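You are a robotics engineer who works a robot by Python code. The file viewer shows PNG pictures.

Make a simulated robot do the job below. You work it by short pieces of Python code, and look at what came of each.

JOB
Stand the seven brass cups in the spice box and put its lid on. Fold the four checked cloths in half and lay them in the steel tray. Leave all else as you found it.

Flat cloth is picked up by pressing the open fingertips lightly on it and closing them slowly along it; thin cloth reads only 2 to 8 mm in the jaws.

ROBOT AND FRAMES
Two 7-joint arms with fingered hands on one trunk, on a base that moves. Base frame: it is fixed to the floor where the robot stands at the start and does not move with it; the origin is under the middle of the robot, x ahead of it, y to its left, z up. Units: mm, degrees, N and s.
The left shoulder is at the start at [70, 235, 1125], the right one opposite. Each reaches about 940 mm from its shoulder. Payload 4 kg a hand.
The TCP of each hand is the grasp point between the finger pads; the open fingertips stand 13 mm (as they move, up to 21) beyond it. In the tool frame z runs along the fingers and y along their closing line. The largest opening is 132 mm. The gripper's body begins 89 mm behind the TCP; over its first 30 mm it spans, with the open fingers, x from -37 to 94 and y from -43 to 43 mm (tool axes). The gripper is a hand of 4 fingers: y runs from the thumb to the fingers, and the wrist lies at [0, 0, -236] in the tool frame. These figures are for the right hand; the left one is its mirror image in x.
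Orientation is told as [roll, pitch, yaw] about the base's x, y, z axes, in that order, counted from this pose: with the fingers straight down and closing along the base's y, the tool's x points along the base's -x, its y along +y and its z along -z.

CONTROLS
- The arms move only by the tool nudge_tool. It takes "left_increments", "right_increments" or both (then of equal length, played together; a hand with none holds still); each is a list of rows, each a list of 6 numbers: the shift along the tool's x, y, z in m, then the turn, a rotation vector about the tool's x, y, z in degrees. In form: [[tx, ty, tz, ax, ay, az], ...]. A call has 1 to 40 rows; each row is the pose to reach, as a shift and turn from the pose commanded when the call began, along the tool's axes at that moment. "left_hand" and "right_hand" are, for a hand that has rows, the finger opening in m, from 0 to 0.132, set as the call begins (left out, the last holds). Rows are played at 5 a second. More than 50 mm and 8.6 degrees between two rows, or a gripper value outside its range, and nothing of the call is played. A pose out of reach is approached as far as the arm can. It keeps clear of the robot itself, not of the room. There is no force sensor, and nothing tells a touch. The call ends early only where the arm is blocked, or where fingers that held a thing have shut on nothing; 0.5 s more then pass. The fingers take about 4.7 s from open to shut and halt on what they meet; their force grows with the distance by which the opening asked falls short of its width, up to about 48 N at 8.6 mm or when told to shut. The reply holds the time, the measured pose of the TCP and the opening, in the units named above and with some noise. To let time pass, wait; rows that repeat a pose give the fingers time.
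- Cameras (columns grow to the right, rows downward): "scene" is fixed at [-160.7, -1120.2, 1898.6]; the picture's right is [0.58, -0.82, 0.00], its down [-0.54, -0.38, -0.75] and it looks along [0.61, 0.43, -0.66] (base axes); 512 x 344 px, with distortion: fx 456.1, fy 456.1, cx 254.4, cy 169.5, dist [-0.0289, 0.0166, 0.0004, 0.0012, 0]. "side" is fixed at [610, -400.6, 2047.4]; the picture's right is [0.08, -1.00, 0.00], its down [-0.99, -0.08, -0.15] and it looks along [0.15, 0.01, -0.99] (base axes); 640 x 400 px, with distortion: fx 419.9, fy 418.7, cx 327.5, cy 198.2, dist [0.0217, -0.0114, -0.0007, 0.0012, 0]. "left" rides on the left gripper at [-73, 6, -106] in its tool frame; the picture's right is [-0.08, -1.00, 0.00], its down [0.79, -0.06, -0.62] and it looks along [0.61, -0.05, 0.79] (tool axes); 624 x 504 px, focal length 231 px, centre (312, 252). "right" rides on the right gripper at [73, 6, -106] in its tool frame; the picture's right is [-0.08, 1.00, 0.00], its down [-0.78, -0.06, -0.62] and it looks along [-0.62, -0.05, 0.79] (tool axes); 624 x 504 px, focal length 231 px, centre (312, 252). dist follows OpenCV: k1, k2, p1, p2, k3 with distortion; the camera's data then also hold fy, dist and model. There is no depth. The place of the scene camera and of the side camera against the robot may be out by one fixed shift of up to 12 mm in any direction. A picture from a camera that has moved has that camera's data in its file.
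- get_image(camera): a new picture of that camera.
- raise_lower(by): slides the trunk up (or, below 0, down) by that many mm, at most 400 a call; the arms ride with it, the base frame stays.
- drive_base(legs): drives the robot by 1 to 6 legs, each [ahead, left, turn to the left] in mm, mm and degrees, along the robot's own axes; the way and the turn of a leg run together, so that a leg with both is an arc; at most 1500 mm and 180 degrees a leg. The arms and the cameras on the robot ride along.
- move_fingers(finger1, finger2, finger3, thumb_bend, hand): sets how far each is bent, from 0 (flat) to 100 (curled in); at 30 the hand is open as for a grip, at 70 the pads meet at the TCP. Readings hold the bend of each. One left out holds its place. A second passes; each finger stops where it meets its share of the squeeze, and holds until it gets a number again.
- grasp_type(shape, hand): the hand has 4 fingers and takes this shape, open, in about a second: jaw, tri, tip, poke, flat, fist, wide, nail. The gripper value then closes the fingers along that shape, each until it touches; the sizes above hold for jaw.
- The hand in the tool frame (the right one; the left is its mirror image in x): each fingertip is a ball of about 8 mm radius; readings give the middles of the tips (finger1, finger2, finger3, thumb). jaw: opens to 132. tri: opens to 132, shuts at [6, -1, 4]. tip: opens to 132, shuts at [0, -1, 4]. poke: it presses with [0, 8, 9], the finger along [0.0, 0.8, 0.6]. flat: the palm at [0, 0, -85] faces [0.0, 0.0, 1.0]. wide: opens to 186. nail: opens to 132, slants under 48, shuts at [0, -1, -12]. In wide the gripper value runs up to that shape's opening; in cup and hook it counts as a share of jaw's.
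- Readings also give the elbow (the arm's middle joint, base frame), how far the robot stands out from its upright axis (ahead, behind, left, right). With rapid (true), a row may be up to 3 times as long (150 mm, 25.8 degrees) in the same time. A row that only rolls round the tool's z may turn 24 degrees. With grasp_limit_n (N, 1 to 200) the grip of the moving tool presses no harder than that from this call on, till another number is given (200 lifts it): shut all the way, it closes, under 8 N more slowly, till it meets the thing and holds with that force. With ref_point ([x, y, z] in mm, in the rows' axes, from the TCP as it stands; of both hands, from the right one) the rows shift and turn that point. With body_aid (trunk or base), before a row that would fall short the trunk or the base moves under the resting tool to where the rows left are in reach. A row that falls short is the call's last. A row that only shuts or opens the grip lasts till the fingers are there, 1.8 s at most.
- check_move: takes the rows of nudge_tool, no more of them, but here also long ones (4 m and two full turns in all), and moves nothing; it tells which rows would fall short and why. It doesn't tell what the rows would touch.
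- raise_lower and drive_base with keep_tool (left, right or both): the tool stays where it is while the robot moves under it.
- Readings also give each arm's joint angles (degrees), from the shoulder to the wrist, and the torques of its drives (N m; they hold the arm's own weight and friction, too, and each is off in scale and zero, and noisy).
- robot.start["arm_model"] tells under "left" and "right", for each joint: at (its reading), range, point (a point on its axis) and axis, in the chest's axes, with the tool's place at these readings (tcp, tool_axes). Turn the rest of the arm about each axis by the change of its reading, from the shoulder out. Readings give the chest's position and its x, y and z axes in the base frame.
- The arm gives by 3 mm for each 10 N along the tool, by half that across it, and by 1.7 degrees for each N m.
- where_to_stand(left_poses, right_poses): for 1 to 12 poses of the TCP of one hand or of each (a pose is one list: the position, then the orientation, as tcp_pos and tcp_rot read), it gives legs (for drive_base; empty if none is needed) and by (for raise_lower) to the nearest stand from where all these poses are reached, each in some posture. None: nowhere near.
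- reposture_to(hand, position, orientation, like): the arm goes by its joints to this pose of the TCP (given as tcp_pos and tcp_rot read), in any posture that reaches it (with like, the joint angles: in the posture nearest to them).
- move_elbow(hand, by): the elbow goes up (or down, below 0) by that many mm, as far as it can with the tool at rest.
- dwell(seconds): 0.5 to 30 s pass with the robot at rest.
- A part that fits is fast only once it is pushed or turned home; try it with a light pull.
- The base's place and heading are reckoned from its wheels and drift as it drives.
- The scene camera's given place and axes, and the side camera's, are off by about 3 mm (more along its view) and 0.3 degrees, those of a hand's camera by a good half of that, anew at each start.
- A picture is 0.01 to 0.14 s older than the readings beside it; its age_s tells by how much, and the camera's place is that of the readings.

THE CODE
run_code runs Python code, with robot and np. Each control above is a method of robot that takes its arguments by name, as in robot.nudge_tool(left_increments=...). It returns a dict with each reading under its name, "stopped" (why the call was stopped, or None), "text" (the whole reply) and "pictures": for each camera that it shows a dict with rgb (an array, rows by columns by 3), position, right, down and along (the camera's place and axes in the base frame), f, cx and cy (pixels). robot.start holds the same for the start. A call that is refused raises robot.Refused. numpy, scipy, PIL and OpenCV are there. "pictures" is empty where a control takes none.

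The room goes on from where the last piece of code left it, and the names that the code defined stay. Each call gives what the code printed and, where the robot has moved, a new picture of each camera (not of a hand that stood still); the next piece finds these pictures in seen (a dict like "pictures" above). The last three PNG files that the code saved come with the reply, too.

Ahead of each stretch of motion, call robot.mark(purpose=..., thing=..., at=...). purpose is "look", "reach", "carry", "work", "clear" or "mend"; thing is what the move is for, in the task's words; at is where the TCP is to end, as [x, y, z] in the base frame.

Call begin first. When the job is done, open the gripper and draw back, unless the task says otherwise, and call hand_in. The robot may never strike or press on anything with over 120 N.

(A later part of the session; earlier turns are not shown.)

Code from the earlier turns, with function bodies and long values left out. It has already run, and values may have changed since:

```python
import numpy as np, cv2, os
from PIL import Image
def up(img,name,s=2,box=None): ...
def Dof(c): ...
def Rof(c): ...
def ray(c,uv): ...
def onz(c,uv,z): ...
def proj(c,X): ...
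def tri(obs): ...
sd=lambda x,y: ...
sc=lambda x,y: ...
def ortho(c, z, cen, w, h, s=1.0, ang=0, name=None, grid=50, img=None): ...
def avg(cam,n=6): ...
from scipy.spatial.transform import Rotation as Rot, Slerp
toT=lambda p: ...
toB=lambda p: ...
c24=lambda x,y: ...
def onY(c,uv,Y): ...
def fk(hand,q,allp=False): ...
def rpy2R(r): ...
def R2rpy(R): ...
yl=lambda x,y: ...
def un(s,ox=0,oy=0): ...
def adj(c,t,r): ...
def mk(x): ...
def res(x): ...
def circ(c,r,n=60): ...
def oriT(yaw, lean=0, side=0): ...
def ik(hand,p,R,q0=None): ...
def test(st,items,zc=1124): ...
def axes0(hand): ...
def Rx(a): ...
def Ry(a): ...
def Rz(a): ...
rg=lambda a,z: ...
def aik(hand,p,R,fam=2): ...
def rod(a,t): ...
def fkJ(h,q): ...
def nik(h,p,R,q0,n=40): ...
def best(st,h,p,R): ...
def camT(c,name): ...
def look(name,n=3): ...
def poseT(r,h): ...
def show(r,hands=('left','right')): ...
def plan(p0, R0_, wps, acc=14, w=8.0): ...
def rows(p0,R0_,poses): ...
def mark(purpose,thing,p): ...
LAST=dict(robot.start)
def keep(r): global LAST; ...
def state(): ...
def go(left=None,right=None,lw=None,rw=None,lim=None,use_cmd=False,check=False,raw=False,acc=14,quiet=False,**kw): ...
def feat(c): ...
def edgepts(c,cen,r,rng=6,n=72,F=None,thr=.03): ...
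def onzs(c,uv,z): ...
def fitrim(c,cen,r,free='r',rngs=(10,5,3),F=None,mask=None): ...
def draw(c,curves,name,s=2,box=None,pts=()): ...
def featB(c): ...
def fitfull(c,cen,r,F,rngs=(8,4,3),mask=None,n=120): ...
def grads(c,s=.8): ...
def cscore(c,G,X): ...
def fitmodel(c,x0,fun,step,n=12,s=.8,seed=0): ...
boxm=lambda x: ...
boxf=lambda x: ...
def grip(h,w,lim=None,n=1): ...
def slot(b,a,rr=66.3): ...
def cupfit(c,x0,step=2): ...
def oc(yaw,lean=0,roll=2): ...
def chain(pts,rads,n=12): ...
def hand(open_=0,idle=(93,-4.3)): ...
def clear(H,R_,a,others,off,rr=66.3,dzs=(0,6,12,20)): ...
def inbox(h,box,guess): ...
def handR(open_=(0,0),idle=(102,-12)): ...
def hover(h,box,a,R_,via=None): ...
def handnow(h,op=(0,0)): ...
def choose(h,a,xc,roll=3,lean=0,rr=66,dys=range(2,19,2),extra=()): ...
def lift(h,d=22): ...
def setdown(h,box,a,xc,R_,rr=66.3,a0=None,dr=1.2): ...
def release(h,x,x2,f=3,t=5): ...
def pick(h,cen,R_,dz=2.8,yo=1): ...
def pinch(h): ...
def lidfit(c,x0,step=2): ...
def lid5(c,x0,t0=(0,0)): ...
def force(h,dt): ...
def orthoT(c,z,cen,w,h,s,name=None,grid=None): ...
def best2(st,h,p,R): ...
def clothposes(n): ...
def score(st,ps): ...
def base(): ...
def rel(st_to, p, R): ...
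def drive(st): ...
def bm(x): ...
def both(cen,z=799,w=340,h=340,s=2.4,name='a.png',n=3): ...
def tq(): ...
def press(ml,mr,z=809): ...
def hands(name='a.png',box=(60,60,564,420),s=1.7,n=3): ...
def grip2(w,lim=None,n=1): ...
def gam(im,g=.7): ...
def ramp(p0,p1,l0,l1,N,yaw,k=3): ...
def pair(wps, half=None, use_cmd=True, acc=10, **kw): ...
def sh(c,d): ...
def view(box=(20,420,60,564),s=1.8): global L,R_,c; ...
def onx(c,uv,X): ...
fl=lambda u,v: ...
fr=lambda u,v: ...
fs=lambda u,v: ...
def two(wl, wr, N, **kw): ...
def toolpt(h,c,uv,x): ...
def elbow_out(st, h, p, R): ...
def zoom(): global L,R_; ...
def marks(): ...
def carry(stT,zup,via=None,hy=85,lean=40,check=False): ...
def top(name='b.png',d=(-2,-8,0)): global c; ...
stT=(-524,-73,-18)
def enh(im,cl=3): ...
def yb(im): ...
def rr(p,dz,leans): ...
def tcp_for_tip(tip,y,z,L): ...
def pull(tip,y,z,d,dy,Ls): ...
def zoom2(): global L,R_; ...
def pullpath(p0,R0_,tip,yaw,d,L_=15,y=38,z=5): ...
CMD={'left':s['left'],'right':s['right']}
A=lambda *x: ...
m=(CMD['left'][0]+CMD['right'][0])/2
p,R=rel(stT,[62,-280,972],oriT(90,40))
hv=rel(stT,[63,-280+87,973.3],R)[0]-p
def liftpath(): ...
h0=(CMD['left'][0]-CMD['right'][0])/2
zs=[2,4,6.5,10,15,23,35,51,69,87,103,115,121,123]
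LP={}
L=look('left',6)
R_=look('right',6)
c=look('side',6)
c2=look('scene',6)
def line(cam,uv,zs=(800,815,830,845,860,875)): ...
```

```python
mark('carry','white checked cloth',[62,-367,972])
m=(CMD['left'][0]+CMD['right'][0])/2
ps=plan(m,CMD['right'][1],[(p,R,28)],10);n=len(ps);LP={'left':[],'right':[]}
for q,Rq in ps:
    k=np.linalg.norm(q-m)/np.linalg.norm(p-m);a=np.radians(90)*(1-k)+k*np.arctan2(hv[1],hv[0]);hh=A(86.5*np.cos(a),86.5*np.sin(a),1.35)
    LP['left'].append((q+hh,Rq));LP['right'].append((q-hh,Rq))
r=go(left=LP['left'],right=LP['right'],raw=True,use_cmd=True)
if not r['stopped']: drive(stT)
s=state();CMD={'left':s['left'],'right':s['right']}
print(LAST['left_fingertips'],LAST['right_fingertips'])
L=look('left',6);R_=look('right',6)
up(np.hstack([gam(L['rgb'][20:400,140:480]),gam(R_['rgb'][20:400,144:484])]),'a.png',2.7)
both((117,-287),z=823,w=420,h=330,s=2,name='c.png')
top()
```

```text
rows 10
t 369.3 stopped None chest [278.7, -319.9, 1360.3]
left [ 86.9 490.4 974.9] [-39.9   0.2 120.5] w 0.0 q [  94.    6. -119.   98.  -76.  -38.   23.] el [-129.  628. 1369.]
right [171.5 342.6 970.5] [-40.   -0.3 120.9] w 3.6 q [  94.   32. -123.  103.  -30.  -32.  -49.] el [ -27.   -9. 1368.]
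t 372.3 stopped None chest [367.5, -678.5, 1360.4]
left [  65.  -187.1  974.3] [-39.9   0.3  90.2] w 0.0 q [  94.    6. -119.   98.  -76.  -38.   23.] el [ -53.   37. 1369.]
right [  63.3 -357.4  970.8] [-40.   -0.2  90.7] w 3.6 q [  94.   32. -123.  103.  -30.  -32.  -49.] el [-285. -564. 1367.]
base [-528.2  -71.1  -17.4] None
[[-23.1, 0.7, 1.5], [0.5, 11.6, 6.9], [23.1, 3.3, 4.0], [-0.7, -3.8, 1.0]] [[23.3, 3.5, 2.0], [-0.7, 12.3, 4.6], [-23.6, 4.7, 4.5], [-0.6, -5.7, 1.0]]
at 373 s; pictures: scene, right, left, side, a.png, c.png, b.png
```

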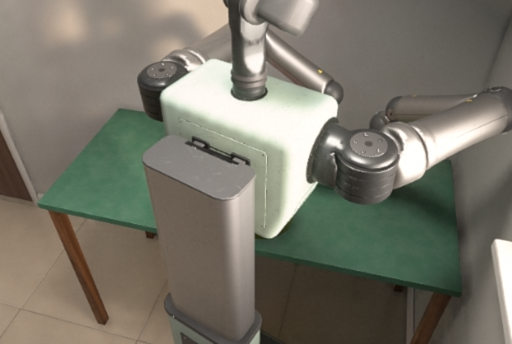

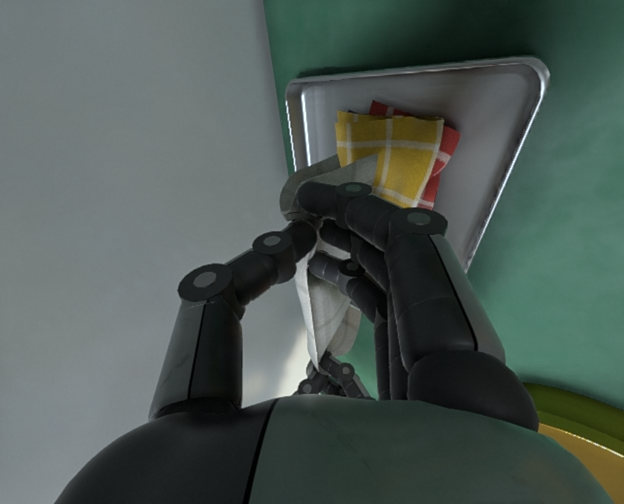

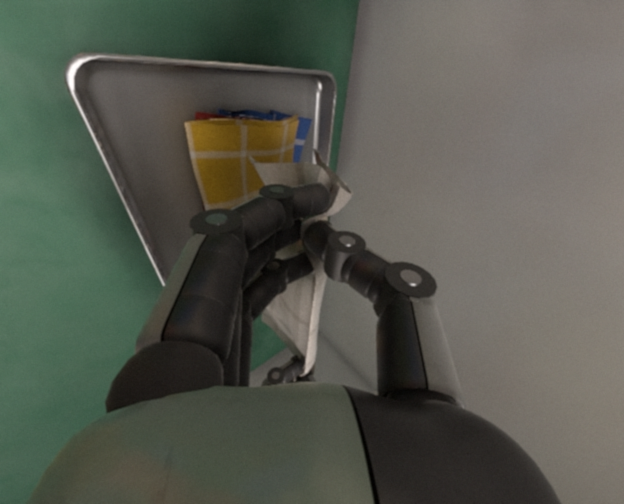

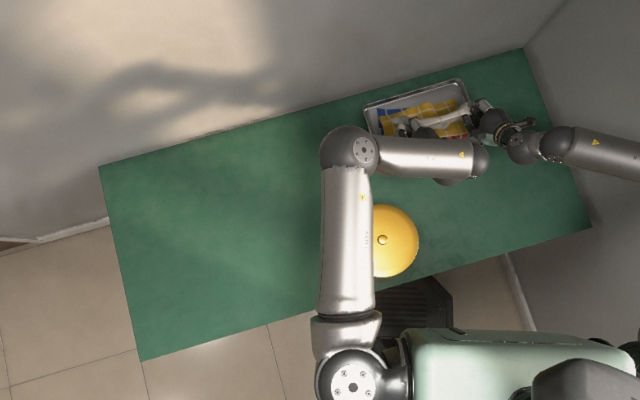

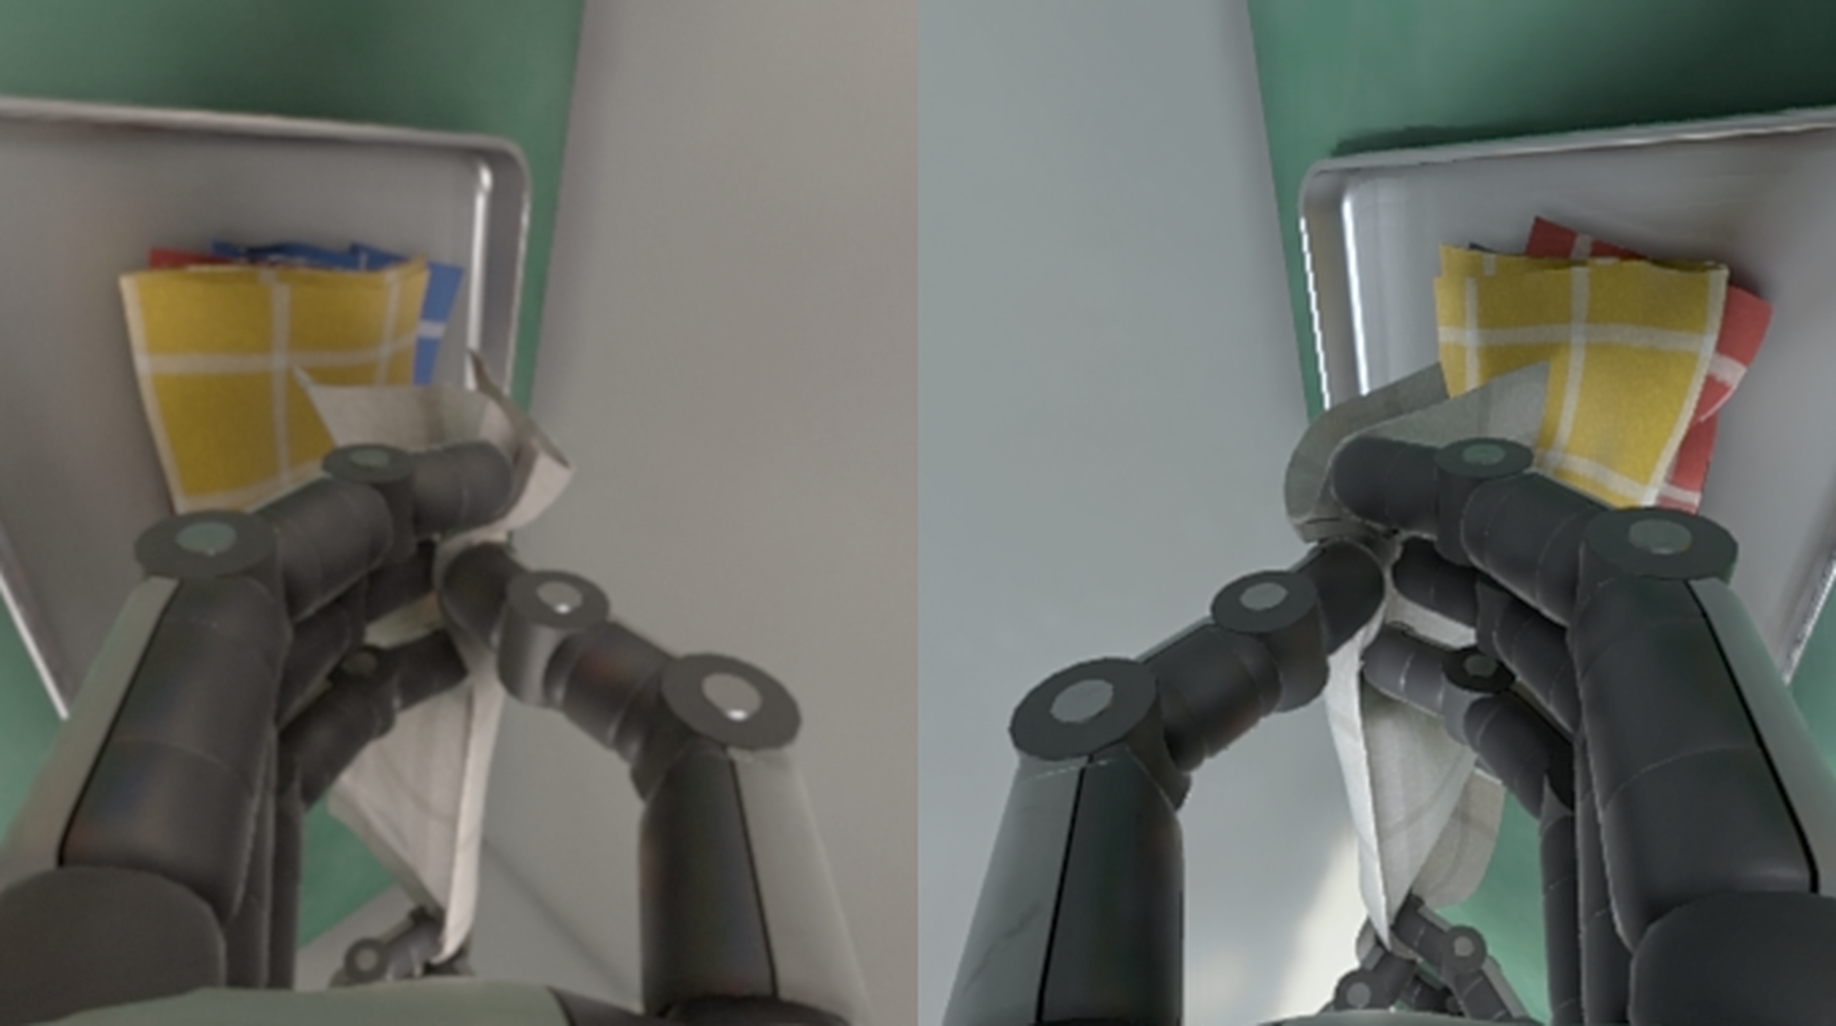

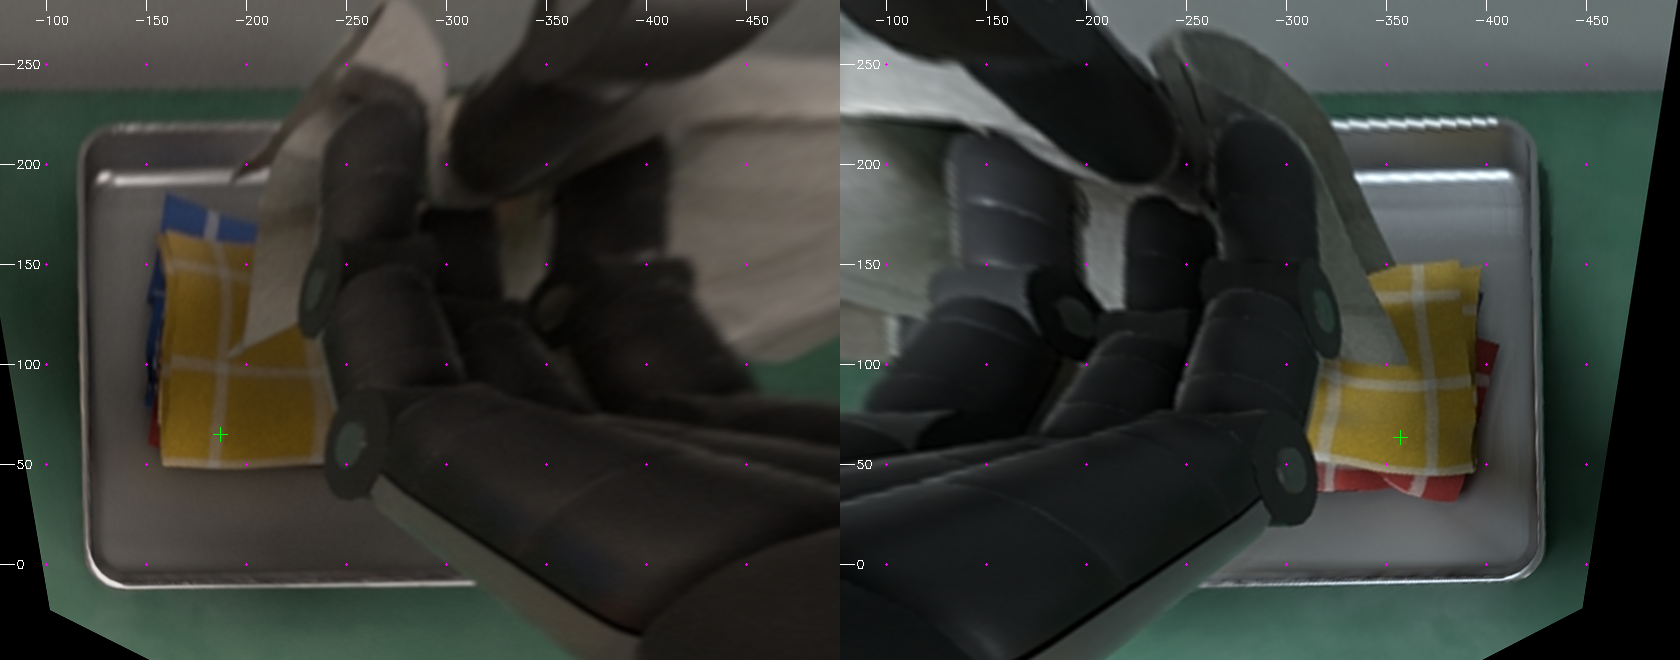

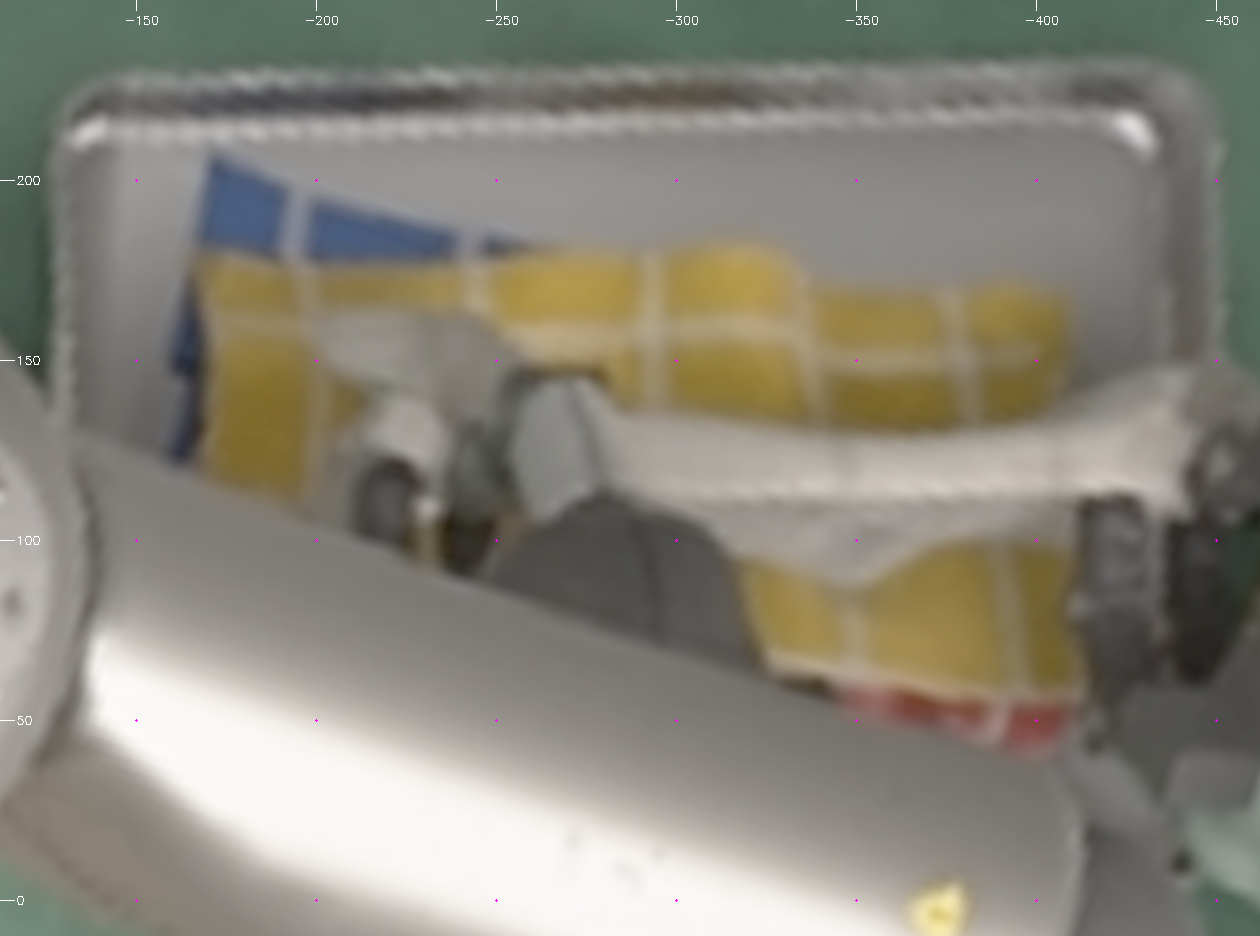

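```python
Y0=-274
W=[([182,Y0,926],oriT(90,58),24,14),([178,Y0,901],None,12,8),([135,Y0,882],None,14,16),([97,Y0,860],oriT(90,46),13,8),([80,Y0,854],oriT(90,34),8)]
r=pair(W,half=[0.5,86,1.4],check=True)
print(elbow_out((*base(),1360.4),'right',[80,Y0-86,853],oriT(90,34)))
```

```text
20 every row is in reach
left fingertips at the last pose, as now bent (base frame): [[964.0, -557.0, 854.0], [965.0, -581.0, 843.0], [978.0, -601.0, 850.0], [975.0, -577.0, 857.0]]
right fingertips at the last pose, as now bent (base frame): [[1037.0, -762.0, 849.0], [1024.0, -742.0, 841.0], [1022.0, -719.0, 847.0], [1036.0, -738.0, 855.0]]
(np.float64(41.5), -535, -531)
at 373 s; pictures: scene, side
```

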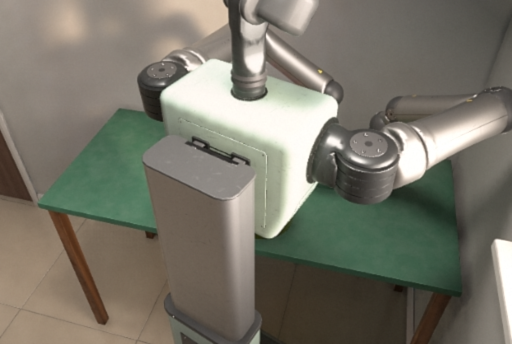

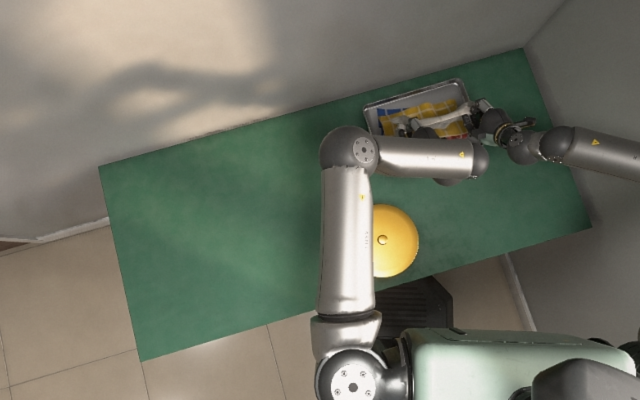

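```python
mark('carry','white checked cloth',[80,Y0-86,853])
r=pair(W,half=[0.5,86,1.4])
print(LAST['left_fingertips'],LAST['right_fingertips'])
L=look('left',6);R_=look('right',6)
up(np.hstack([gam(L['rgb'][60:400,190:480]),gam(R_['rgb'][60:400,144:434])]),'a.png',3.1)
top()
```

```text
rows 20
t 377.8 stopped None chest [367.6, -682.1, 1360.8]
left [  79.1 -191.3  856.1] [-34.1   0.1  89.9] w 0.0 q [  77.   10. -114.   80.  -61.  -43.   -2.] el [ -61.   58. 1268.]
right [  78.7 -360.7  852.3] [-34.2  -0.2  89.9] w 3.3 q [  77.   26. -116.   82.  -27.  -28.  -60.] el [-271. -532. 1274.]
[[-23.1, 0.7, 1.5], [0.5, 11.6, 6.9], [23.1, 3.3, 4.0], [-0.7, -3.8, 1.0]] [[23.3, 3.5, 2.0], [-0.9, 12.0, 6.0], [-23.6, 4.7, 4.5], [-0.6, -5.7, 1.0]]
at 380 s; pictures: scene, right, left, side, a.png, b.png
```

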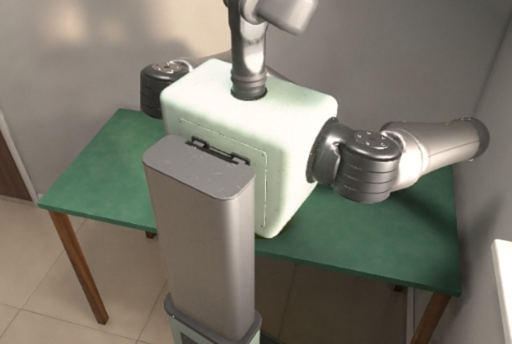

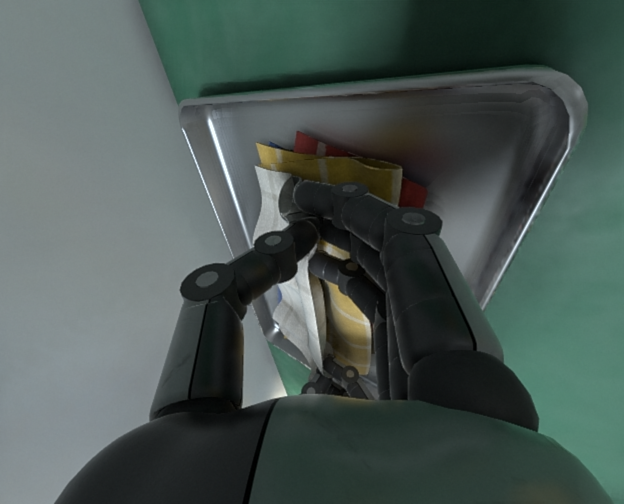

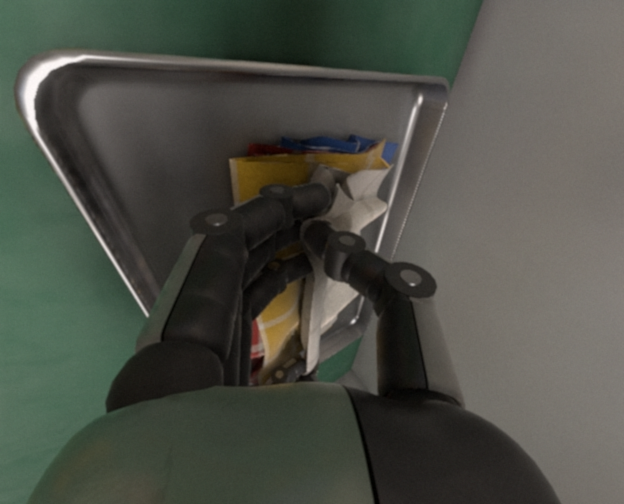

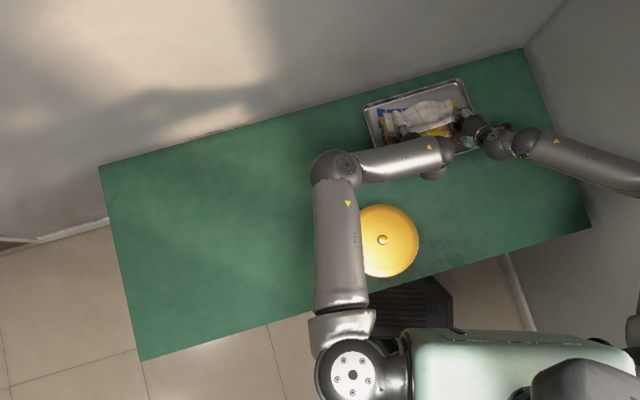

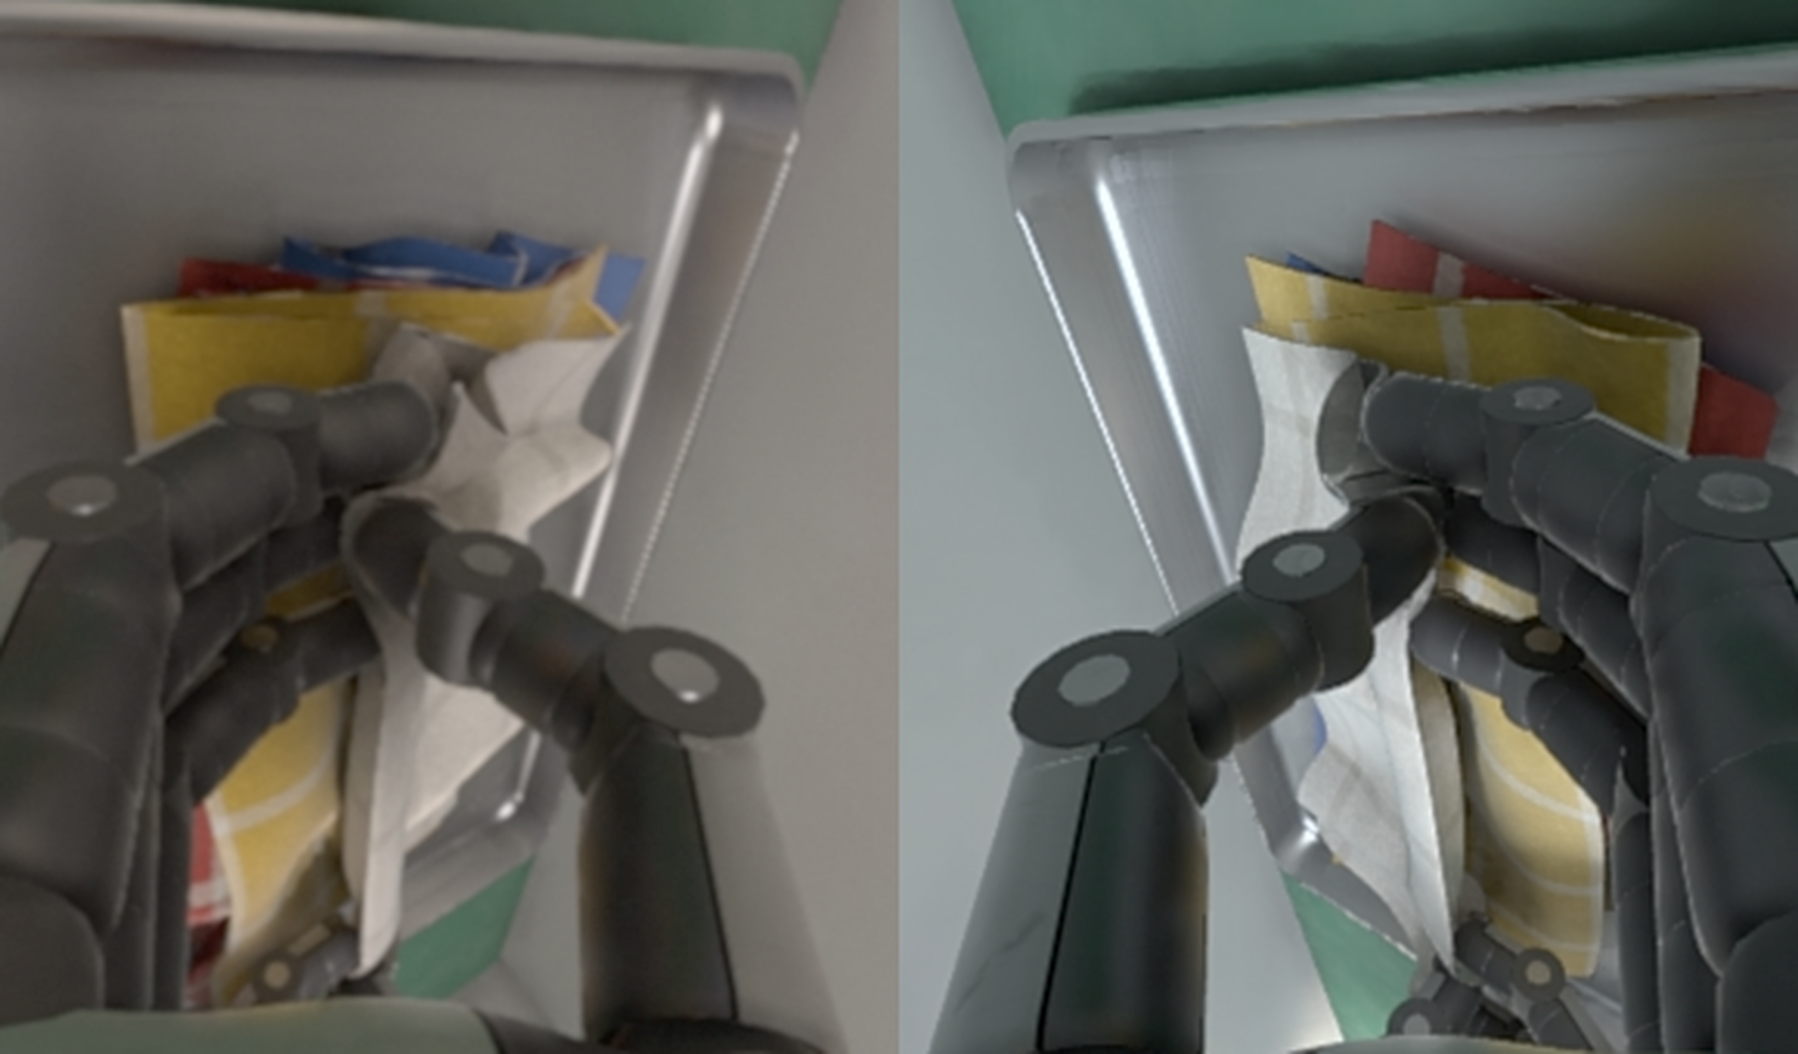

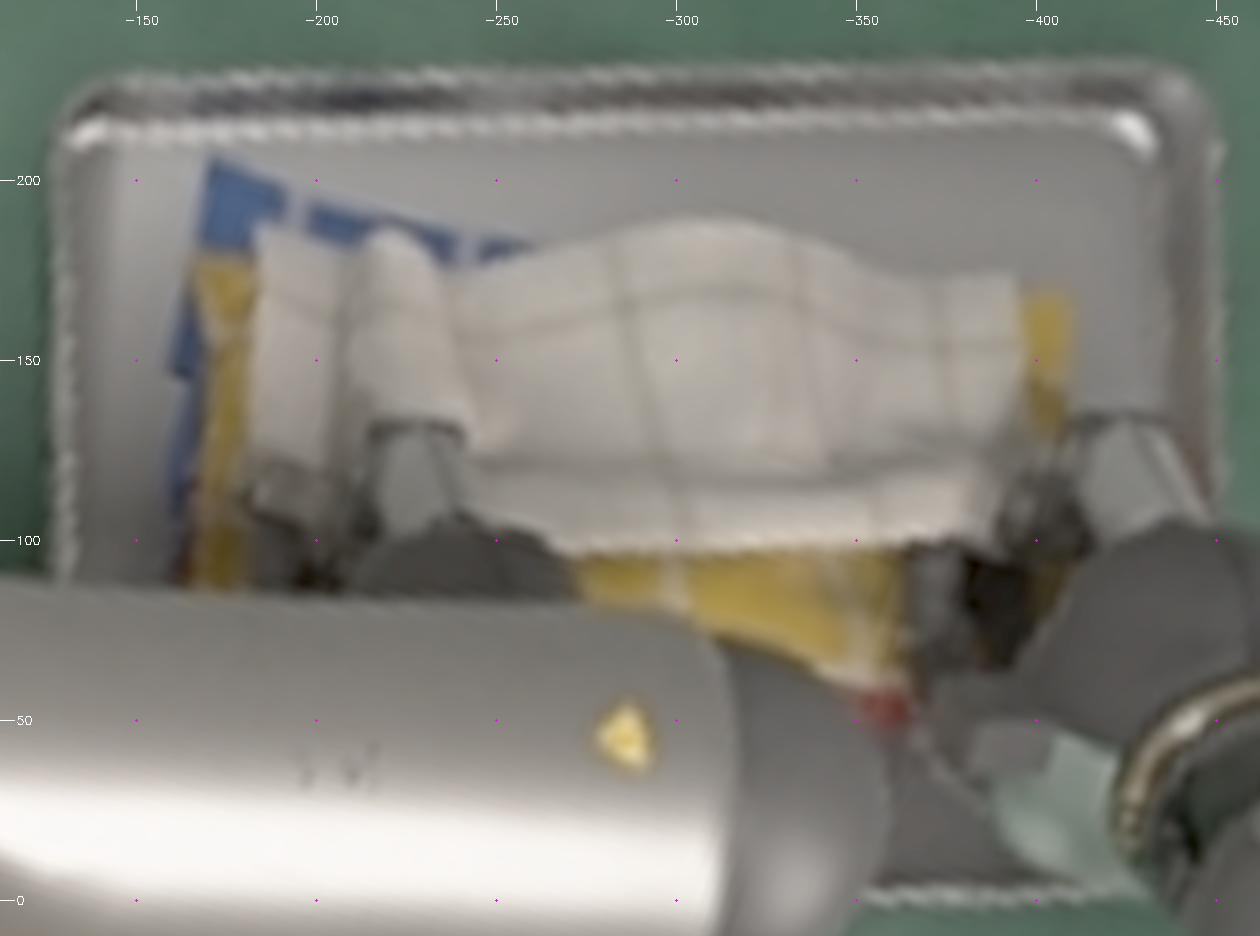

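```python
mark('carry','white checked cloth',[64,Y0-87,852])
r=pair([([64,Y0,853],oriT(90,38),6)],half=[0.5,88,1.4],quiet=True)
mark('clear','white checked cloth',[20,Y0-94,910])
if not r['stopped']:
    r=pair([([58,Y0,852.5],None,3,1),([42,Y0,856],oriT(90,30),7,6),([20,Y0,912],oriT(90,25),22)],half=[0.5,96,1.4],lw=22,rw=22)
else: show(LAST)
L=look('left',6);R_=look('right',6)
up(np.hstack([gam(L['rgb'][60:400,190:480]),gam(R_['rgb'][60:400,144:434])]),'a.png',3.1)
top()
```

```text
rows 10
t 384.0 stopped None chest [367.3, -682.2, 1360.7]
left [  19.8 -178.7  913.7] [-25.   -0.1  89.9] w 21.8 q [  85.   12. -112.   95.  -72.  -32.   12.] el [ -48.   71. 1320.]
right [  18.6 -370.7  911. ] [-25.1   0.   89.8] w 22.8 q [  85.   32. -113.   96.  -46.  -24.  -49.] el [-287. -562. 1324.]
at 384 s; pictures: scene, right, left, side, a.png, b.png
```

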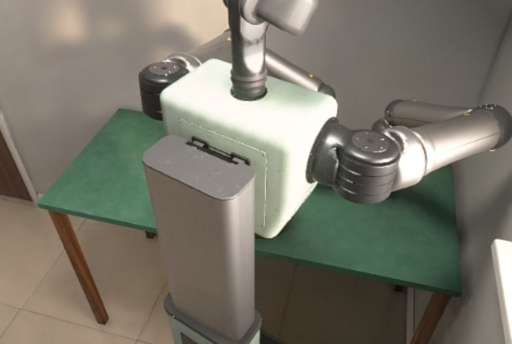

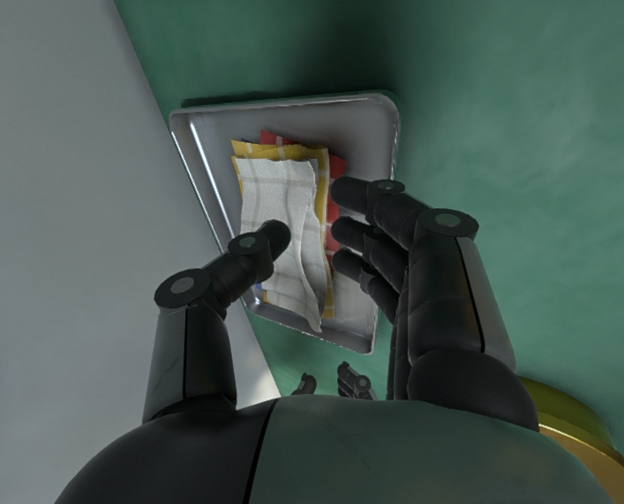

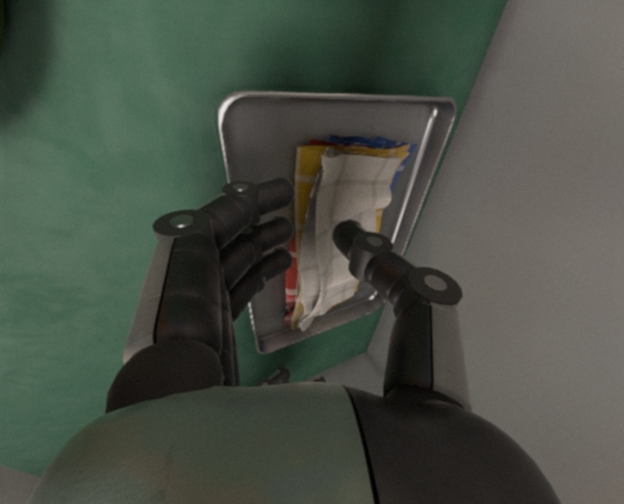

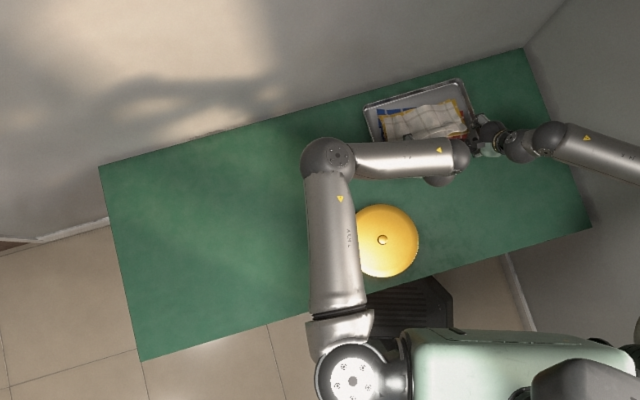

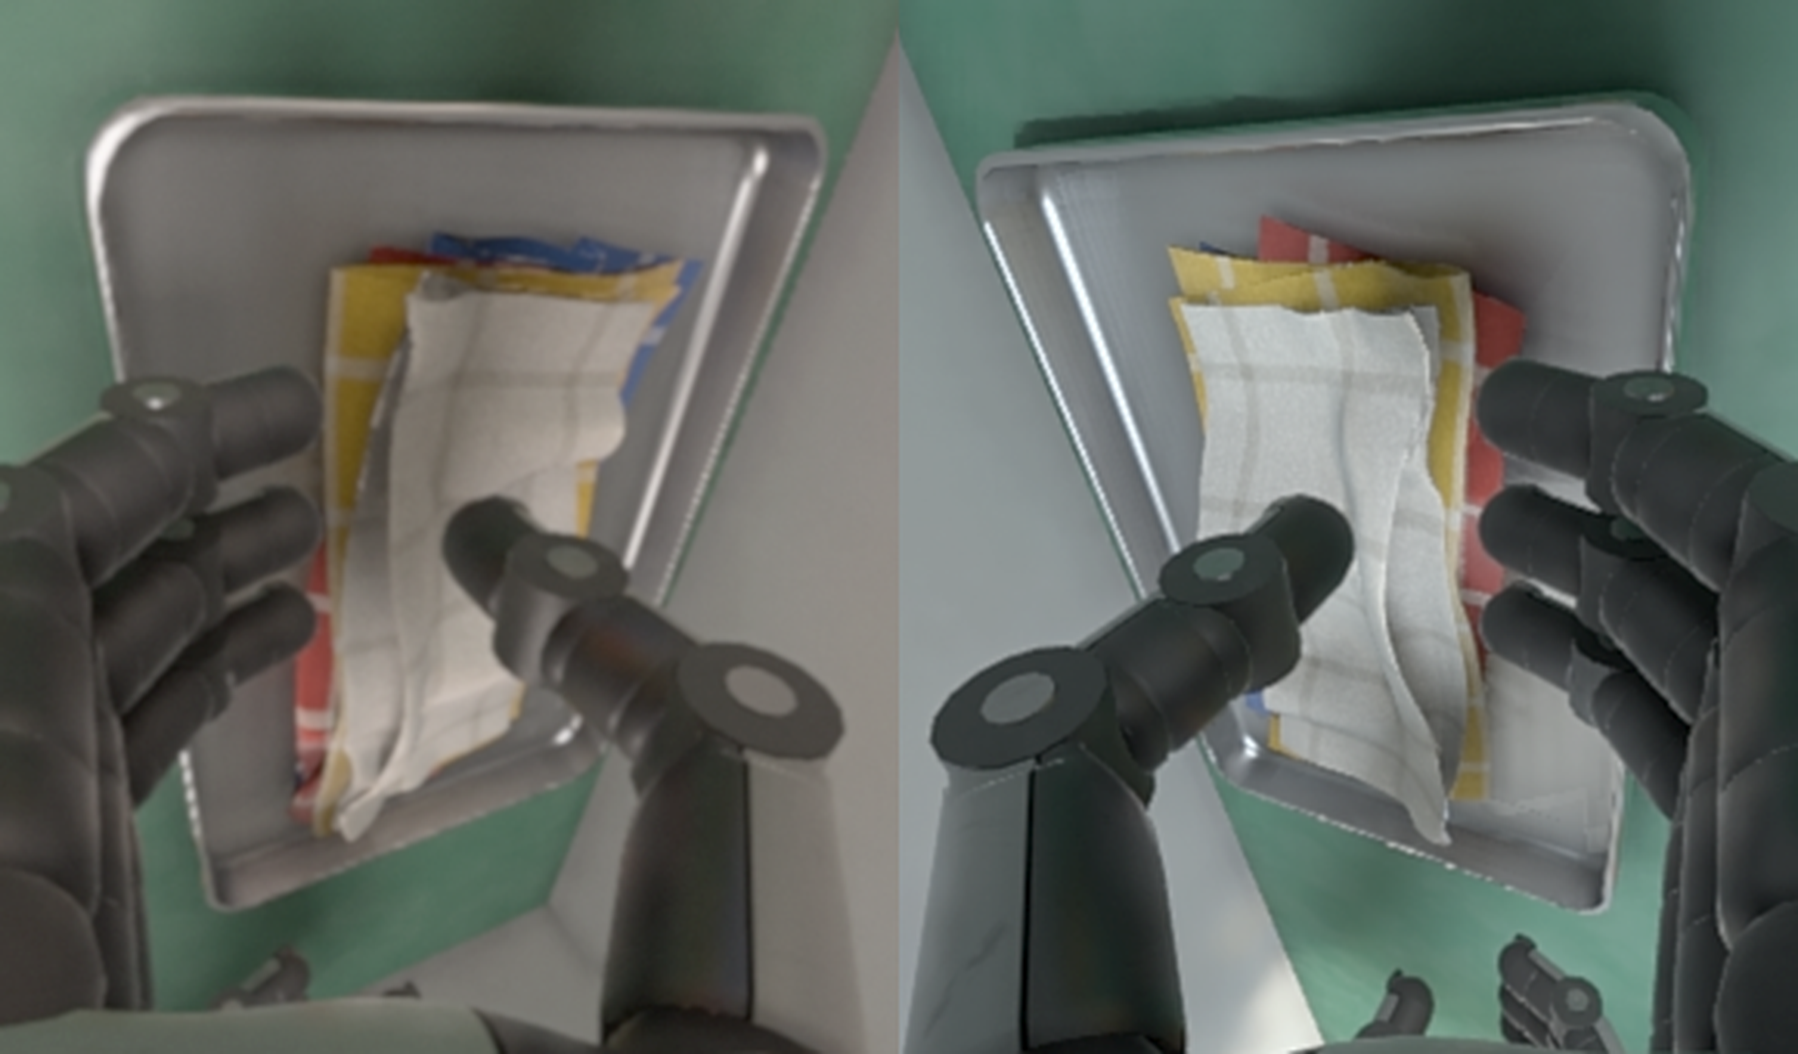

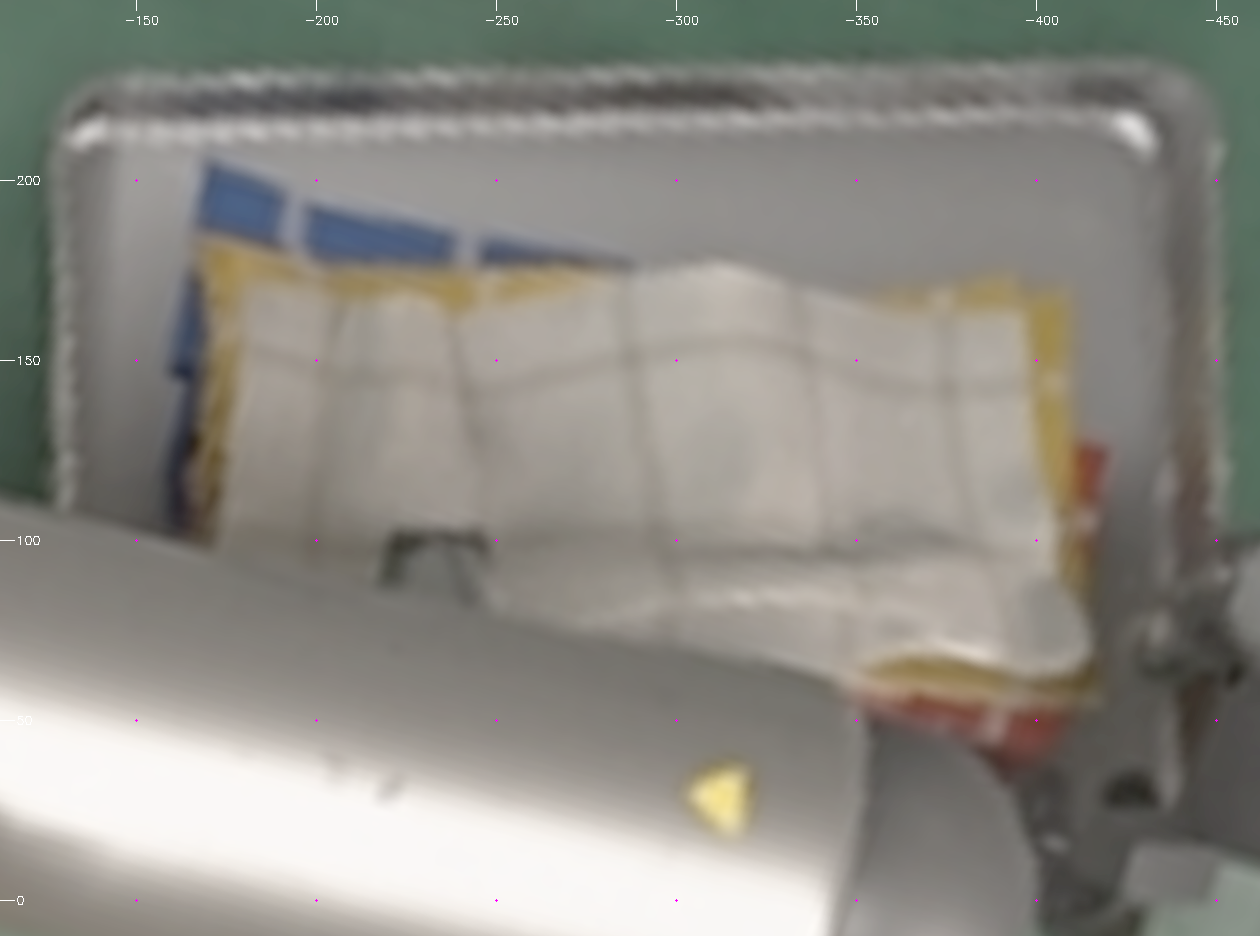

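```python
fl_=lambda u,v:(u/3.1+190,v/3.1+60);fr_=lambda u,v:((u-899)/3.1+144,v/3.1+60)
for n,a,b in(('lipL',(407,297),(1447,843)),('lipR',(350,840),(1412,312)),('farL',(655,303),(1281,748)),('farR',(510,722),(1182,305)),('lowlipR',(335,815),(1437,308)),('yelcreaseL',(331,270),(1487,798))):
    X,e=tri([(L,fl_(*a)),(R_,fr_(*b))]);print(n,X.round(),e)
L=look('left',10);R_=look('right',10)
up(np.hstack([enh(L['rgb'][130:345,285:425],2),enh(R_['rgb'][130:345,215:355],2)]),'a.png',6.2)
ims=[np.ascontiguousarray(enh(np.asarray(orthoT(cam,835,(100,-278),300,190,3,None,50)),1.5)) for cam in(L,R_)];Image.fromarray(np.hstack(ims)).save('b.png')
```

```text
lipL [  58. -156.  843.] [1.0, 1.0]
lipR [  54. -389.  843.] [2.3, 2.3]
farL [ 154. -166.  831.] [1.2, 1.2]
farR [ 154. -378.  817.] [2.6, 2.6]
lowlipR [  52. -386.  830.] [1.7, 1.7]
yelcreaseL [  49. -157.  814.] [0.8, 0.8]
at 384 s; pictures: a.png, b.png
```

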